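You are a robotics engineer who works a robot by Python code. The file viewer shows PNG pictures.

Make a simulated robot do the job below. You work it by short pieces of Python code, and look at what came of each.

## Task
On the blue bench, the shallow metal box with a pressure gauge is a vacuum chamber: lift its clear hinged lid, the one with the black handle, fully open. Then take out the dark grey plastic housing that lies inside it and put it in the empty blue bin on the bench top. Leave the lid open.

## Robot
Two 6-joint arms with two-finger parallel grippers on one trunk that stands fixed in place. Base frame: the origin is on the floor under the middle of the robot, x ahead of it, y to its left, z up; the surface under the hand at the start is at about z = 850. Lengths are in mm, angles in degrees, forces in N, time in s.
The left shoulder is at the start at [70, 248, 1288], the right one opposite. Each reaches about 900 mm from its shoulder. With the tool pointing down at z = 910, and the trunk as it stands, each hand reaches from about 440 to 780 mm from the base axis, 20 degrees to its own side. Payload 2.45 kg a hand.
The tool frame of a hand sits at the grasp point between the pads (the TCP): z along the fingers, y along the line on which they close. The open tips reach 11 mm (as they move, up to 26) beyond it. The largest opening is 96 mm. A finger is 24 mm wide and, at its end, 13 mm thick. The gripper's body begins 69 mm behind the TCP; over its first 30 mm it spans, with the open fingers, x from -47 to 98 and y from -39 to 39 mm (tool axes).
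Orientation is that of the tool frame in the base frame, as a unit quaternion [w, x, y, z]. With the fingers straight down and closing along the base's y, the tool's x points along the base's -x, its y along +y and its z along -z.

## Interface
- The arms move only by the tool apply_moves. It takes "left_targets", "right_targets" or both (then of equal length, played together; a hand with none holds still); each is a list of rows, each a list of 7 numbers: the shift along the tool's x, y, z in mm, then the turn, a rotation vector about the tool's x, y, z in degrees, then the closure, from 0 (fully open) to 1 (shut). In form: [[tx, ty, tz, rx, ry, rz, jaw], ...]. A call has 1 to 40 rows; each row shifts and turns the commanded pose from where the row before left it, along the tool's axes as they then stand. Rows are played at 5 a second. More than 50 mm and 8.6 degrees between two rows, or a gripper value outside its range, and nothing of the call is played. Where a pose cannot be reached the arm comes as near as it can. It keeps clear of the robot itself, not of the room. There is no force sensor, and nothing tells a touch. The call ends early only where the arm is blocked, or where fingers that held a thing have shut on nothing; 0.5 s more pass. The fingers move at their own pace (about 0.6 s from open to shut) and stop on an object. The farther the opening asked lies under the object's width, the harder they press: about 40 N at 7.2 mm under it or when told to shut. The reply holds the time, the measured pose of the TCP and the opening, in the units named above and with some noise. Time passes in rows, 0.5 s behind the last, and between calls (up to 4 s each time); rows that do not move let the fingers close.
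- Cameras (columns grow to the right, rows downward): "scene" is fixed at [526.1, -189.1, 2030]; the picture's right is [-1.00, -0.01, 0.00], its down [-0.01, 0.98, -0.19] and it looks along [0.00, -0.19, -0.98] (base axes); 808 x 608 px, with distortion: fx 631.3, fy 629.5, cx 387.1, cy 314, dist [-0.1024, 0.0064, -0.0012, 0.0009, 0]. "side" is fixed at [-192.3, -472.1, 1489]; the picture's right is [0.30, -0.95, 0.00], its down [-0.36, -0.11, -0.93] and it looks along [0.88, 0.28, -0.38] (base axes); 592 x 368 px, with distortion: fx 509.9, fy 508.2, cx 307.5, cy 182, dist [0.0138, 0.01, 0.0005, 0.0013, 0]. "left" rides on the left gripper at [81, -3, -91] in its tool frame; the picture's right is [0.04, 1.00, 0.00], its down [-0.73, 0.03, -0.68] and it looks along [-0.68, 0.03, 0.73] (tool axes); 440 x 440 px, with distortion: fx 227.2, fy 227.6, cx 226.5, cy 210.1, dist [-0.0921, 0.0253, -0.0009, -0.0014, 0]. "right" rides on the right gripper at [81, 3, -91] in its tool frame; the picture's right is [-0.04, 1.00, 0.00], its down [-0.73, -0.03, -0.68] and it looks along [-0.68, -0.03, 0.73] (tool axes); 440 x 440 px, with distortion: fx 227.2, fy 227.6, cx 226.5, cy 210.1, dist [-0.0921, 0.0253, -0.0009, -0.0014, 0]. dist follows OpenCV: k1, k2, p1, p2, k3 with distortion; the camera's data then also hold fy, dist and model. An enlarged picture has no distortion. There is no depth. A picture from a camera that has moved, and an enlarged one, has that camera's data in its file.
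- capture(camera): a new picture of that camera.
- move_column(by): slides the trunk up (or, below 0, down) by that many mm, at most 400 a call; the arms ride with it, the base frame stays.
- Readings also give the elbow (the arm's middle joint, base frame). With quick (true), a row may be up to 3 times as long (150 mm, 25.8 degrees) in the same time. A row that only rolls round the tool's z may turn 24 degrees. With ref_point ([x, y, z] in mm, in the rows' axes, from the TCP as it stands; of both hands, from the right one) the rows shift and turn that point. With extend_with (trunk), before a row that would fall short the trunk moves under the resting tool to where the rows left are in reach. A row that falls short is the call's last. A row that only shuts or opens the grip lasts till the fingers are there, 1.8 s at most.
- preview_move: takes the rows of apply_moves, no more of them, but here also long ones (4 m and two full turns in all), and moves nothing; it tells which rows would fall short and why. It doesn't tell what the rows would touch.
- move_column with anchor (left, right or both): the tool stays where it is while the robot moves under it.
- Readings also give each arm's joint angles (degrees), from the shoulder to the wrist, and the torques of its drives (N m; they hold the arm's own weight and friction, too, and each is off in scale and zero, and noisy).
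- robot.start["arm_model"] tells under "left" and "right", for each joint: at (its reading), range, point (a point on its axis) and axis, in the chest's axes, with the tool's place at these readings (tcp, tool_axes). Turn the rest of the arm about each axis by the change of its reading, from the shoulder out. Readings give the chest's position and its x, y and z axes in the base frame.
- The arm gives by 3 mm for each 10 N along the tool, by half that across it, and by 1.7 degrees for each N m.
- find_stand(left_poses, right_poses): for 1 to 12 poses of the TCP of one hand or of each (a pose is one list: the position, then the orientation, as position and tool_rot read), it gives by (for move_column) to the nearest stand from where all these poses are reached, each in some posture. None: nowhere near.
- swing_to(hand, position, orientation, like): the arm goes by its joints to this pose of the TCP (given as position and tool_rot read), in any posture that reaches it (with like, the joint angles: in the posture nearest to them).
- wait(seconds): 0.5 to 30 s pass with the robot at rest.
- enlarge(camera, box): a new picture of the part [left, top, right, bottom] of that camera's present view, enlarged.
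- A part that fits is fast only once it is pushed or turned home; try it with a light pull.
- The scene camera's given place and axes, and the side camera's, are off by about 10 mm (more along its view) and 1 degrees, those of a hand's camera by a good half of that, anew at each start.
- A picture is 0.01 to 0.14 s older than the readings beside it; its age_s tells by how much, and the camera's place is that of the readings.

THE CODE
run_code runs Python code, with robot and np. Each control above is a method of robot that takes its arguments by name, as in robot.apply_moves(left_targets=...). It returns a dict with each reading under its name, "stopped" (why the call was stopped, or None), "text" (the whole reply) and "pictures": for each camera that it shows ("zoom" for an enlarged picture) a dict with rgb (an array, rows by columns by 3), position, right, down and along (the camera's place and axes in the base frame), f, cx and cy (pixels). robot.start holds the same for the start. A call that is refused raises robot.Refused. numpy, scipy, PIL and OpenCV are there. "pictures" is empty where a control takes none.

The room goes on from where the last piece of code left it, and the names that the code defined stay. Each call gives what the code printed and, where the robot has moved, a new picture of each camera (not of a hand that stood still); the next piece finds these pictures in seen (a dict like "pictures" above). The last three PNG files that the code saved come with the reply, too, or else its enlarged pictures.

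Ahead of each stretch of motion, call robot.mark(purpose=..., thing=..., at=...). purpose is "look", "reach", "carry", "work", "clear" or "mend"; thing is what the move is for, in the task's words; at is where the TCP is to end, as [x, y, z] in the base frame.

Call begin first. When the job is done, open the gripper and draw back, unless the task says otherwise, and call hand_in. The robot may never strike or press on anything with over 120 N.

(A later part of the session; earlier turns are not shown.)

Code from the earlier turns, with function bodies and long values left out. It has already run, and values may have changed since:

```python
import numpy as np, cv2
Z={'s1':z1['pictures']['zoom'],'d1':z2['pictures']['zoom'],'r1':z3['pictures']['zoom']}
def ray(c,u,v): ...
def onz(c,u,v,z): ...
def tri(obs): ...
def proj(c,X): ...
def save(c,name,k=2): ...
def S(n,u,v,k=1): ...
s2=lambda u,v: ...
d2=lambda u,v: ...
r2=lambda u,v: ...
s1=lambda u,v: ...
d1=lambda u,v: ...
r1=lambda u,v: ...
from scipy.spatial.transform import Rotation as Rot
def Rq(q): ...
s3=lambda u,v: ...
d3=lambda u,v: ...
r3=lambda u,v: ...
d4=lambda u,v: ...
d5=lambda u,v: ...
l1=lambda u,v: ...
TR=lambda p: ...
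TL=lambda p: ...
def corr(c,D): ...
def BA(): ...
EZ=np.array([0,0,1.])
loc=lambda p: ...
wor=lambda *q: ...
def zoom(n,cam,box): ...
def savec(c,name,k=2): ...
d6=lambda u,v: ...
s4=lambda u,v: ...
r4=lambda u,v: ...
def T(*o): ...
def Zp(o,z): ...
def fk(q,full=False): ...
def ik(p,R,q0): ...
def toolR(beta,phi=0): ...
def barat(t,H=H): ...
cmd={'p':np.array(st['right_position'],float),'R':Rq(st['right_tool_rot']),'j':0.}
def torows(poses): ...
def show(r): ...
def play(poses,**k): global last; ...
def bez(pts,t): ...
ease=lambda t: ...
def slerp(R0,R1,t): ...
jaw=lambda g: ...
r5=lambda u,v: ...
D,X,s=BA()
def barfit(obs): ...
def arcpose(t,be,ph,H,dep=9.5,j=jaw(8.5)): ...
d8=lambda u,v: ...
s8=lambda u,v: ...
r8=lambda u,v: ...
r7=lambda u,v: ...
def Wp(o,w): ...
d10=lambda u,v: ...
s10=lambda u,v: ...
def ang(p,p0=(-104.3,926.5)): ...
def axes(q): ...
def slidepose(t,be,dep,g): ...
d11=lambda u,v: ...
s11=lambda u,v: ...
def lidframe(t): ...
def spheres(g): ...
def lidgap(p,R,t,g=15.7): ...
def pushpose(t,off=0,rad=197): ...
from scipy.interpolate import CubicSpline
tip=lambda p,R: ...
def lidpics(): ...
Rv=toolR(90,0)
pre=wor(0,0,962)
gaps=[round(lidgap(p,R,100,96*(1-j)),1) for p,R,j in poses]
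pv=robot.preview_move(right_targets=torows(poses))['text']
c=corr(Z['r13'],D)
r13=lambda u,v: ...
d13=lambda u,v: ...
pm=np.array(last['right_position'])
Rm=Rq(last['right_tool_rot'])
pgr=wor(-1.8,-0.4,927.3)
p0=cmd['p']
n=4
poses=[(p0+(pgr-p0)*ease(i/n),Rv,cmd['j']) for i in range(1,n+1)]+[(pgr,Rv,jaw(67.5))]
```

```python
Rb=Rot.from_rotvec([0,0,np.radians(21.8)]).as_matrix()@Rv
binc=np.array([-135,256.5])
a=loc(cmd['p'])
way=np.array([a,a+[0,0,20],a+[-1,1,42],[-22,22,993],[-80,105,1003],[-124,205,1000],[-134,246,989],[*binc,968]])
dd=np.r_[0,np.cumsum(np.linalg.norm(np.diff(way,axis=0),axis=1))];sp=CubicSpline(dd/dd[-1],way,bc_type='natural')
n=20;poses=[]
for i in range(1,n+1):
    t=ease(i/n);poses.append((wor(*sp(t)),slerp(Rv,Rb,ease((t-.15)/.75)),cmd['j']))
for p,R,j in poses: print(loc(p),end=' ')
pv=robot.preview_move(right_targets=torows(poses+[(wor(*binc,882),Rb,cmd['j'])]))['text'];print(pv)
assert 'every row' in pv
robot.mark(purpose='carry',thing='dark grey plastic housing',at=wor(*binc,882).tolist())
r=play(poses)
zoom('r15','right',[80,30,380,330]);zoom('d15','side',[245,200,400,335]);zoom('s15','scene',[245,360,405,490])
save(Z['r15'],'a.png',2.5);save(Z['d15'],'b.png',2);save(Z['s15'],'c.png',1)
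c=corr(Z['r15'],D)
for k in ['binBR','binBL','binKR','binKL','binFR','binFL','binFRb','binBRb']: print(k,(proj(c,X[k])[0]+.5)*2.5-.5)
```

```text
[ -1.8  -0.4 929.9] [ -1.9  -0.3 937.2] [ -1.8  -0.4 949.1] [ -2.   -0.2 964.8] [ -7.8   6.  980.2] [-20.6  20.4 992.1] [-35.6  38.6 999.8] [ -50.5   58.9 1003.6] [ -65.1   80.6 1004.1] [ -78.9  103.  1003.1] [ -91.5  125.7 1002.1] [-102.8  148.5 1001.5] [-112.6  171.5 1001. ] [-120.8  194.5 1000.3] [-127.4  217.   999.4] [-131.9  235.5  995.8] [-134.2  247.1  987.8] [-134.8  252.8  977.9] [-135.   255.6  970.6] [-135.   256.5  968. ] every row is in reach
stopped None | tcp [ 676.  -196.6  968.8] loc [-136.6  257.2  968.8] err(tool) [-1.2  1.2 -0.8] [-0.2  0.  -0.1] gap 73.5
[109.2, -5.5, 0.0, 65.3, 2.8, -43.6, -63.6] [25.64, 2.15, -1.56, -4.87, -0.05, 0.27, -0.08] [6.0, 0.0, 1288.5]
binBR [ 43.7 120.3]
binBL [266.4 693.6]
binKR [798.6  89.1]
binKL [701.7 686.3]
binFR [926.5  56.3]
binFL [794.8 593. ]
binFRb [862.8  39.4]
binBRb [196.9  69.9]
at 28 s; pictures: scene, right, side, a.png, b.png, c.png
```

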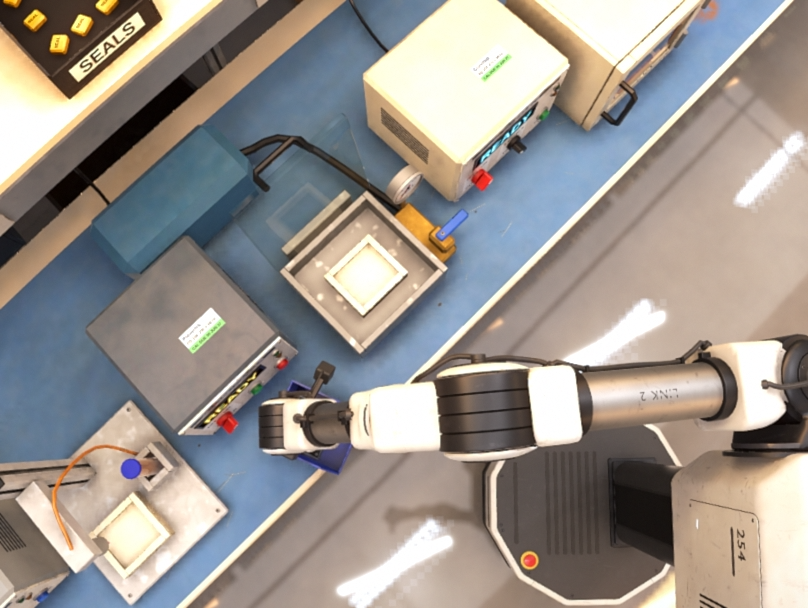

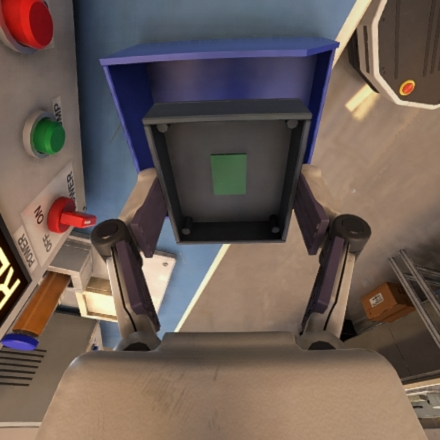

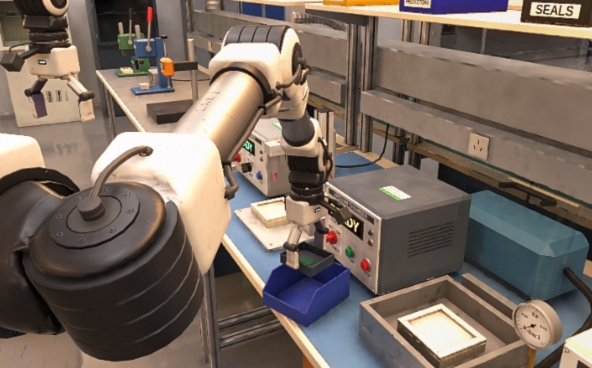

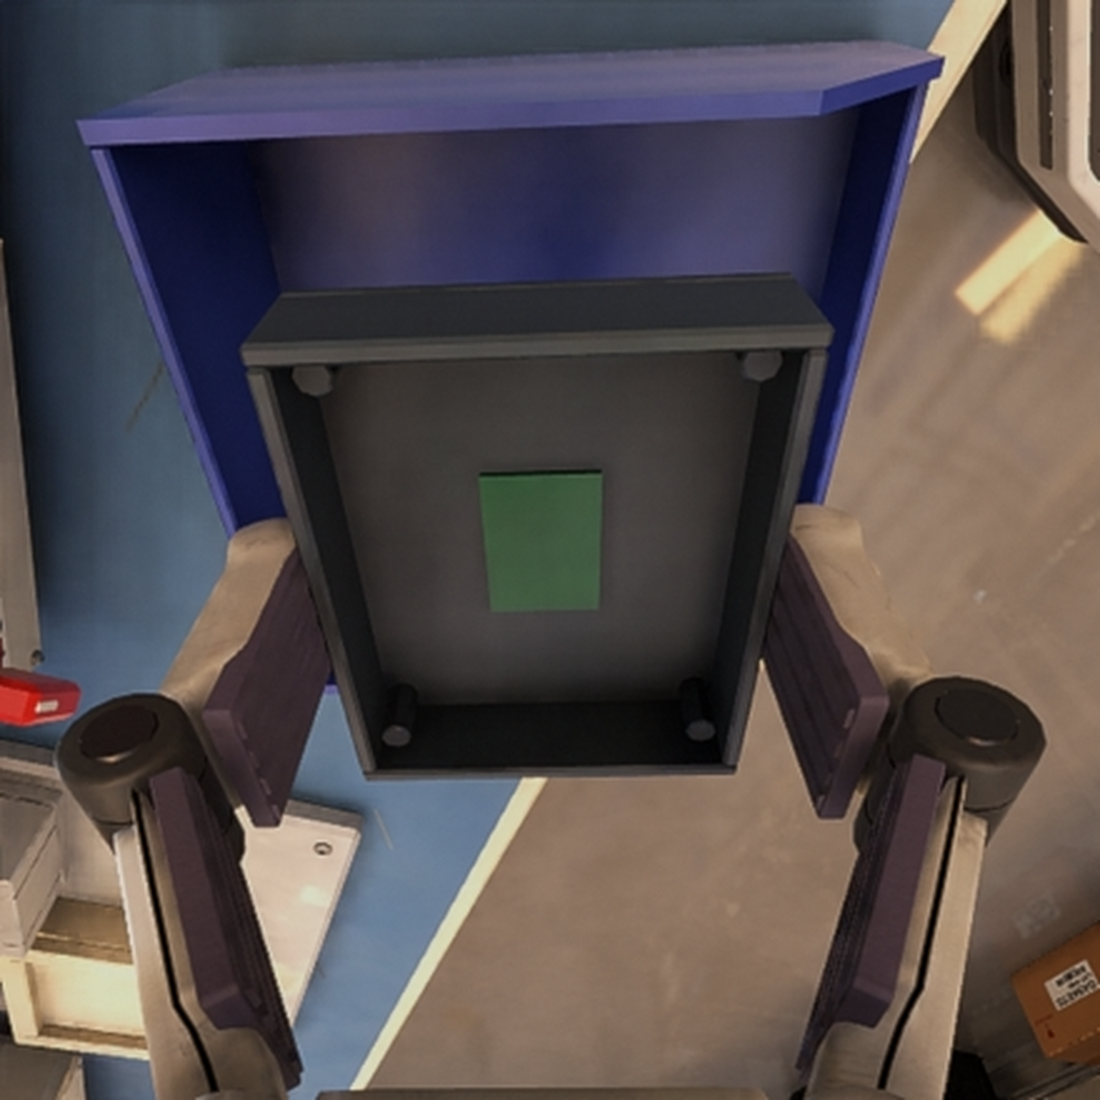

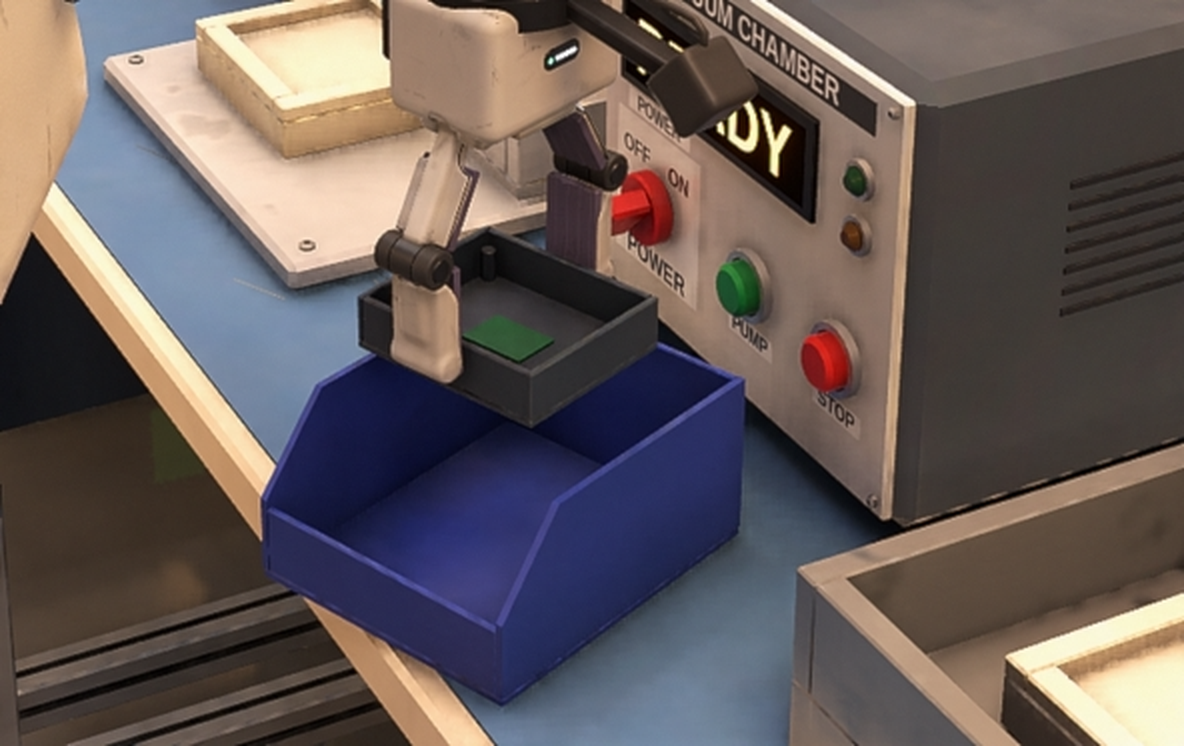

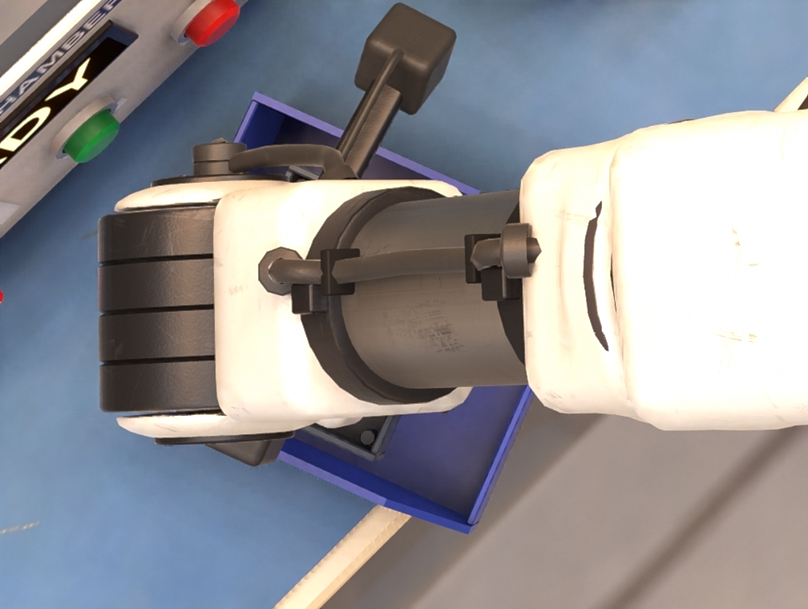

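```python
r15=lambda u,v:S('r15',u,v,2.5); d15=lambda u,v:S('d15',u,v,2)
pm=np.array(last['right_position']);Rm=Rq(last['right_tool_rot'])
for k,uv in [('binBR',(77,122)),('binKR',(822,92)),('binFR',(944,58)),('binFRb',(878,41)),('binBRb',(217,70))]:
    p=wor(*Zp(r15(*uv),X[k][2]));print(k,Rm.T@(p-pm),Rm.T@(X[k]-pm))
top=T(r15(834,330),d15(531,374));bot=T(r15(789,274),d15(531,428));print(top,bot)
print(T(r15(241,349),d15(658,296)),T(r15(283,293),d15(657,346)))
print('bin floor', T(s3(164,378),d3(485,329)), T(s3(286,113),r15(250,141))[0])
p,d=ray(corr(Z['d3'],D),*d3(485,329)[1:]);cin=X['binBL'][:2]+3.0*(Rb[:2,0]+Rb[:2,1]);s_=((cin-p[:2])@d[:2])/(d[:2]@d[:2]);print(p+d*s_)
for nme,o,xx in [('knL',r15(55,760),12.5),('knR',r15(1046,738),12.5)]:
    p,d=ray(c,o[1],o[2]);p=Rm.T@(p-pm);d=Rm.T@d;print(nme,p+d*(xx-p[0])/d[0])
```

```text
binBR [ 60.6 -66.8  50.9] [ 61.  -71.6  50.9]
binKR [60.4 41.5 50.2] [60.8 38.1 50.2]
binFR [60.  72.  85.8] [60.4 68.9 85.8]
binFRb [ 59.9  71.2 119.7] [ 60.3  68.  119.7]
binBRb [ 60.1 -67.6 119.2] [ 60.3 -71.8 119.2]
(array([-152.6,  203.6,  963.1]), [0.4, 0.4]) (array([-152.6,  203.7,  941. ]), [0.6, 0.6])
(array([-88.1, 227.8, 965.1]), [1.1, 1.1]) (array([-87.6, 228.6, 943.5]), [1.2, 1.2])
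bin floor (array([-93.1, 334.5, 852.7]), [0.1, 0.1]) [-59.6 229.1 872.3]
[ 760.4 -173.1  853.4]
knL [ 12.5 -54.2 -30.7]
knR [ 12.5  54.9 -30. ]
at 28 s; pictures: none, as the robot has not moved
```

```python
cor=pm+Rm@np.array([42.3,36.5-3.5,0]);p,d=ray(corr(Z['d15'],D),*d15(531,428)[1:]);s_=((cor-p)[:2]@d[:2])/(d[:2]@d[:2]);zb=(p+d*s_)[2];print('bottom z',zb)
drop=float(np.clip(zb-852.7+0.8,85,88.5));print(drop)
p0=cmd['p'];pl=p0+4*Rb[:,1]+0.5*Rb[:,0]-drop*EZ;n=8
poses=[(bez([p0,pl+50*EZ,pl+12*EZ,pl],.5*i/n+.5*ease(i/n)),Rb,cmd['j']) for i in range(1,n+1)]
robot.mark(purpose='carry',thing='dark grey plastic housing',at=pl.tolist())
r=play(poses)
zoom('r16','right',[80,30,380,330]);zoom('d16','side',[245,200,400,335])
save(Z['r16'],'a.png',2.5);save(Z['d16'],'b.png',2)
```

```text
bottom z 939.3173982352045
87.4173982352044
stopped None | tcp [ 672.7 -196.4  882.9] loc [-139.1  255.   882.9] err(tool) [-0.6  0.4 -2.3] [ 0.   0.2 -0. ] gap 73.5
[98.3, -5.3, 0.0, 58.3, 1.1, -39.7, -62.3] [24.23, 1.31, -1.69, -4.4, 0.05, 0.19, -0.09] [5.6, 0.6, 1287.8]
at 30 s; pictures: scene, right, side, a.png, b.png
```

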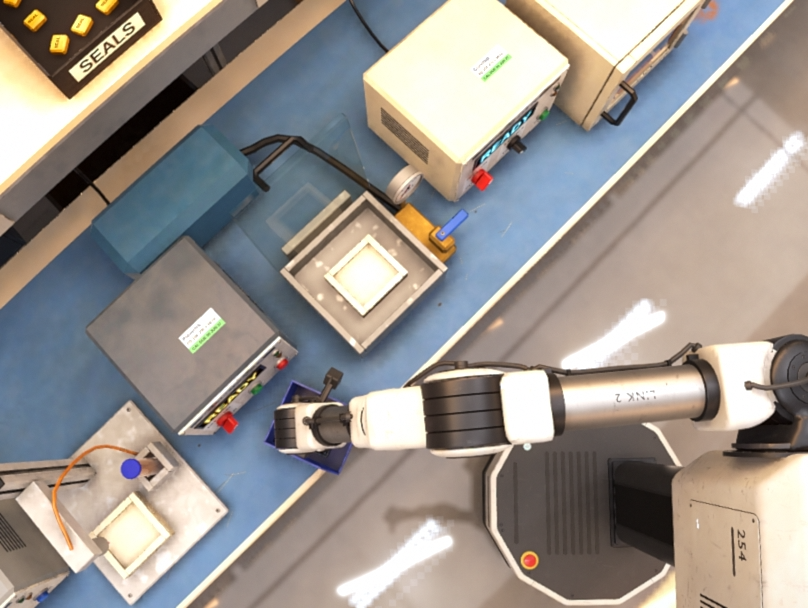

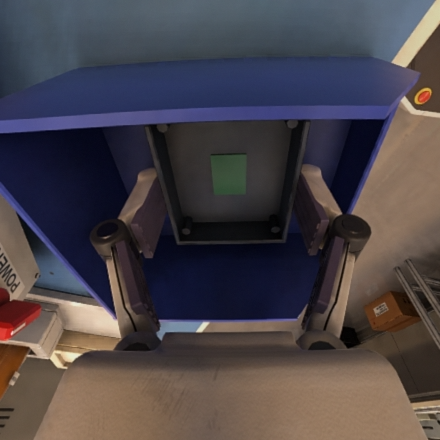

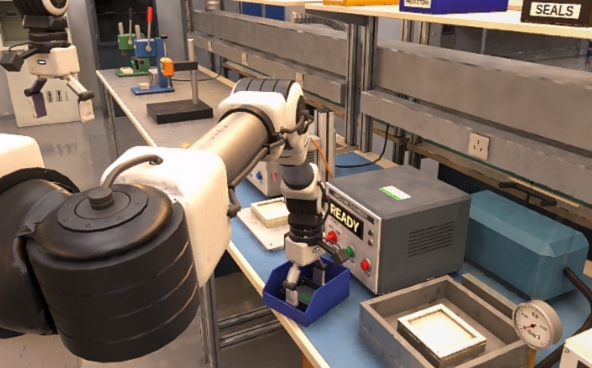

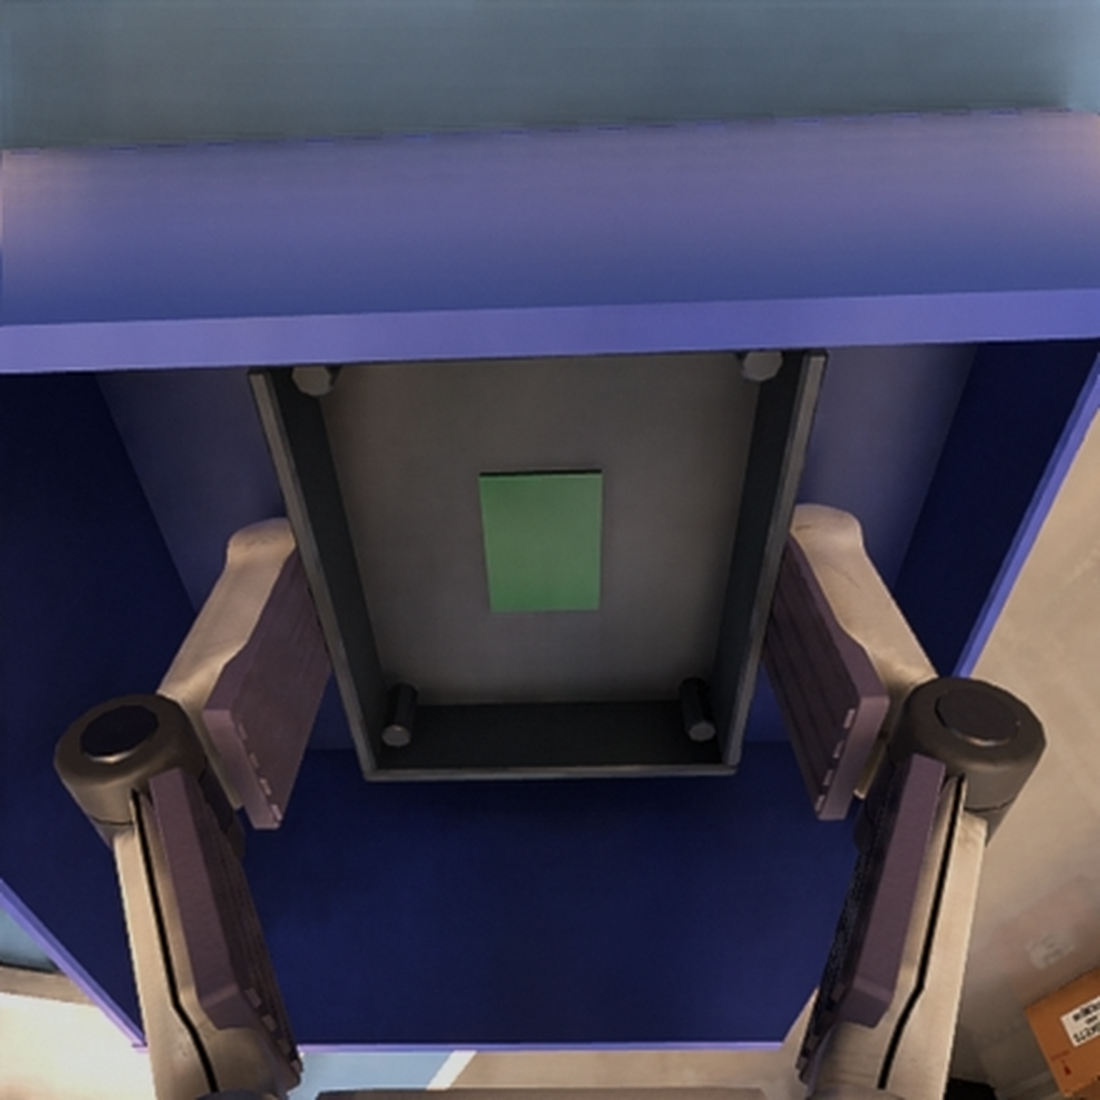

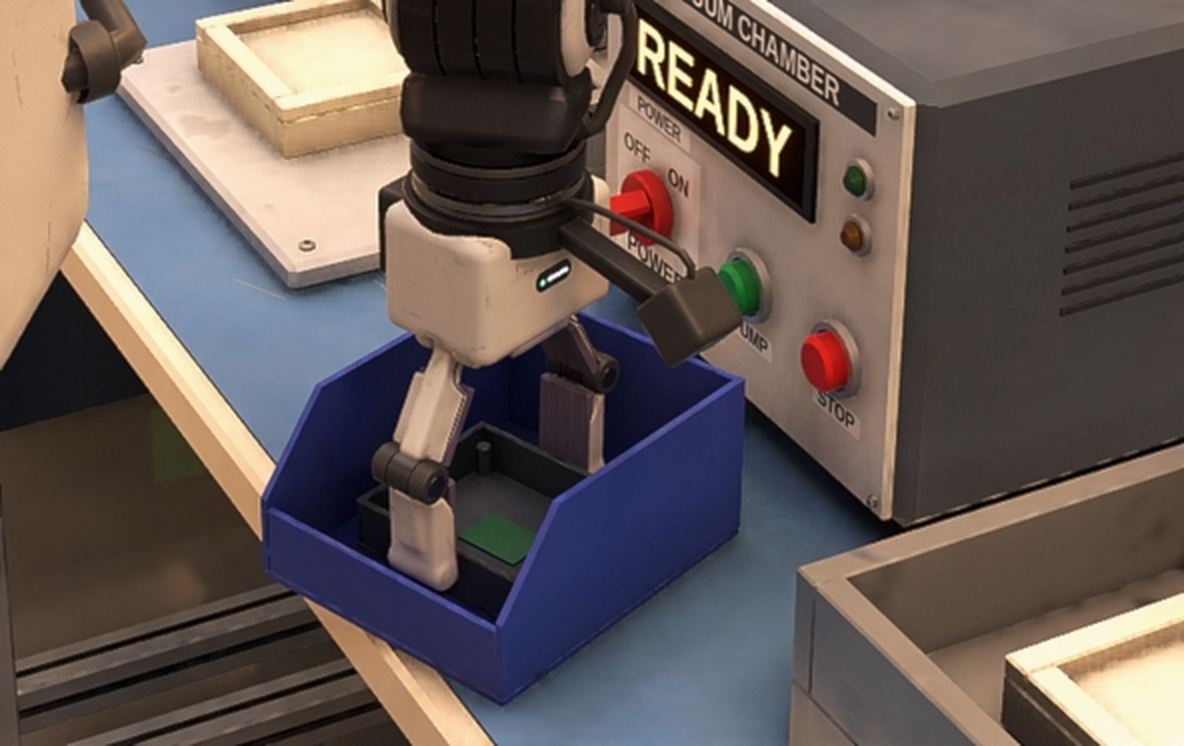

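```python
p0=cmd['p'];pe=p0+np.array([-70,-10,200.]);n=12
poses=[(p0,Rb,jaw(84))]
for i in range(1,n+1):
    p=bez([p0,p0+100*EZ,p0+170*EZ,pe],ease(i/n));poses.append((p,Rb,jaw(84) if p[2]<985 else 0.))
robot.mark(purpose='clear',thing='dark grey plastic housing',at=pe.tolist())
r=play(poses)
zoom('r17','right',[130,0,330,200]);zoom('d17','side',[245,130,592,368]);zoom('s12','scene',[210,80,390,260])
save(Z['r17'],'a.png',2);save(Z['d17'],'b.png',2);savec(Z['s12'],'c.png',1.5)
```

```text
stopped None | tcp [ 600.3 -204.9 1082.9] loc [-184.3  197.8 1082.9] err(tool) [-1.   3.2 -2.3] [ 0.4 -0.2  0.1] gap 96.0
[131.2, -6.2, 0.0, 91.4, 6.3, -39.3, -67.0] [21.52, 3.02, -1.77, -4.69, -0.16, 0.16, 0.0] [5.6, 0.4, 1287.7]
at 33 s; pictures: scene, right, side, a.png, b.png, c.png
```

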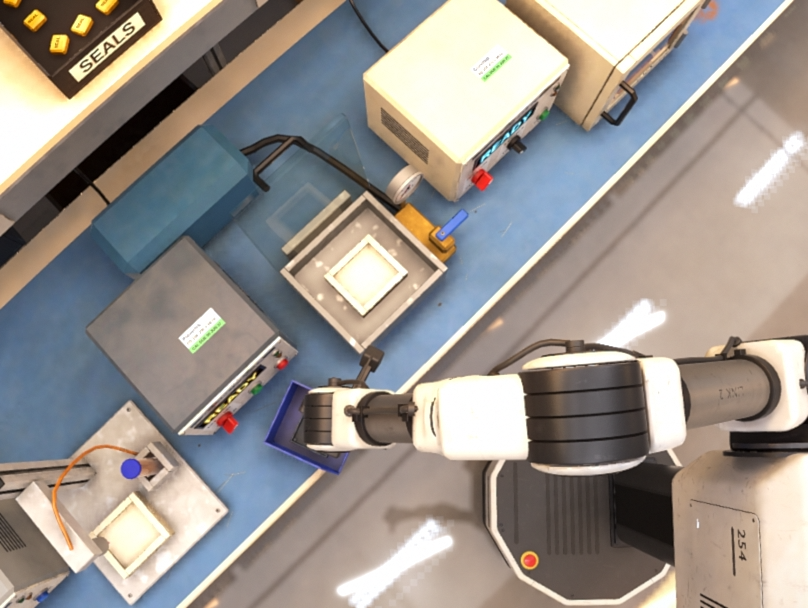

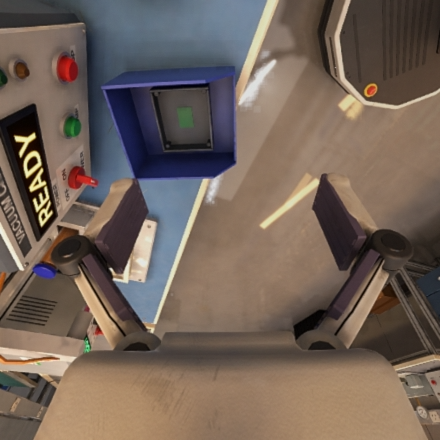

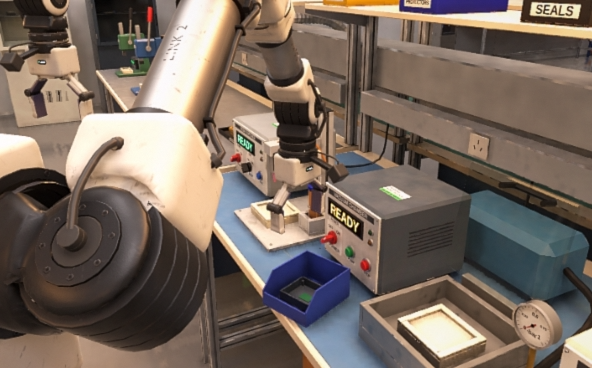

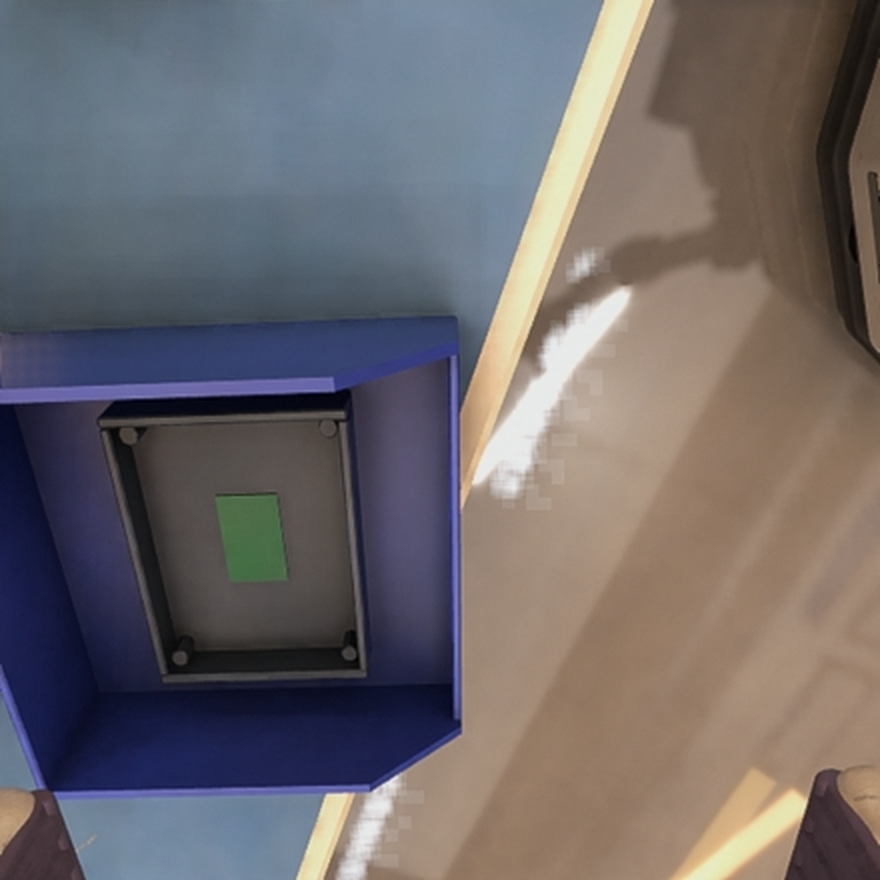

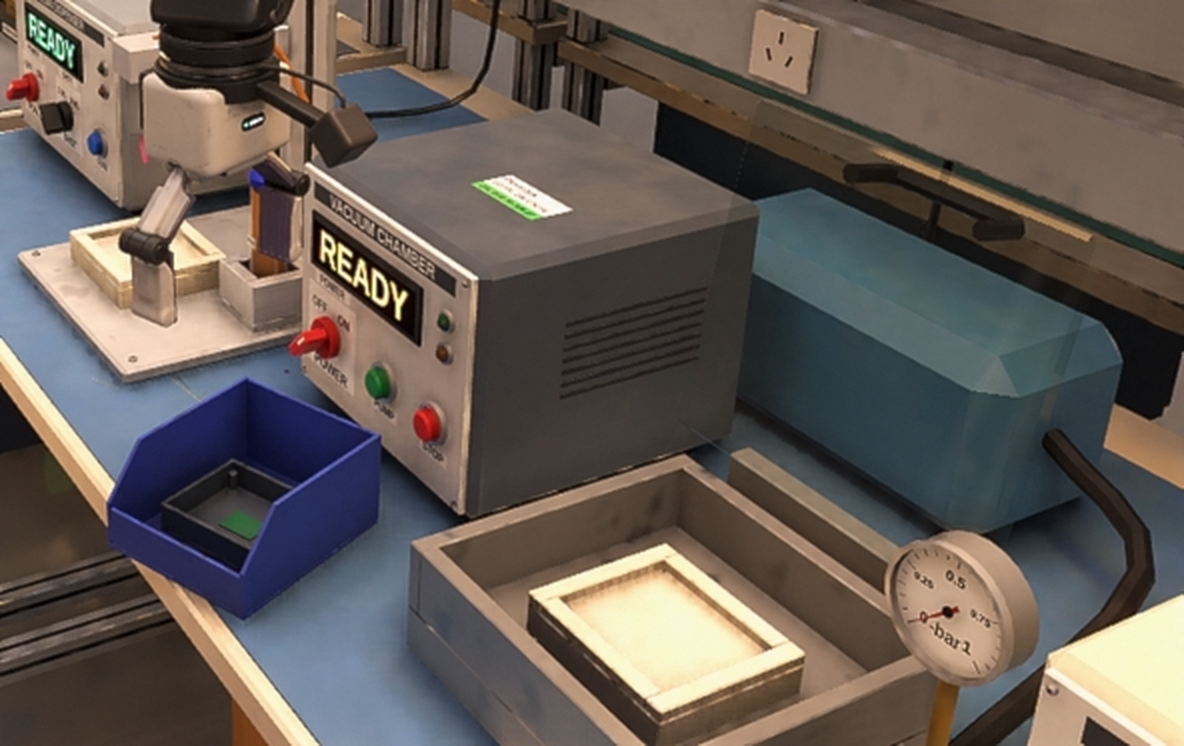

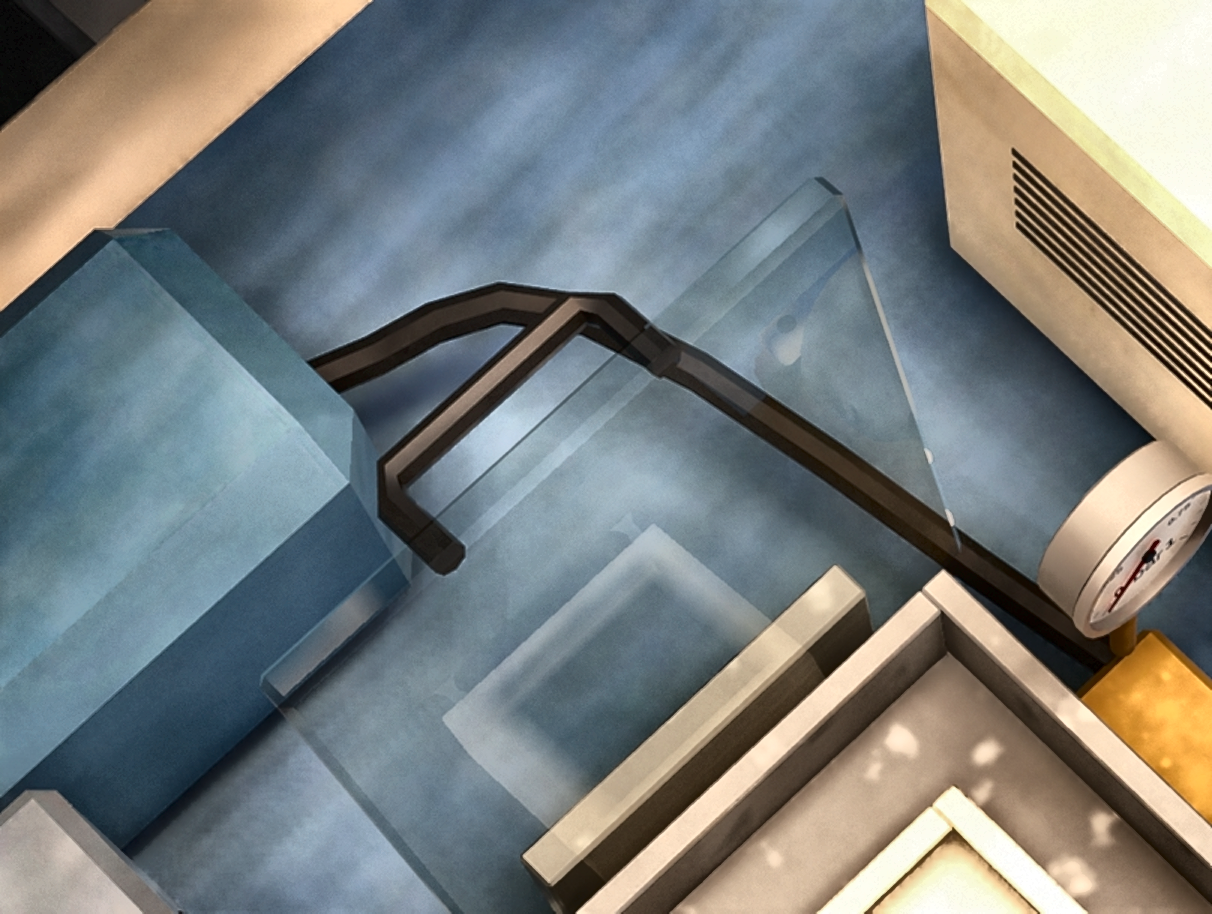

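Request:
hand_in()

```text
Handed in.
```

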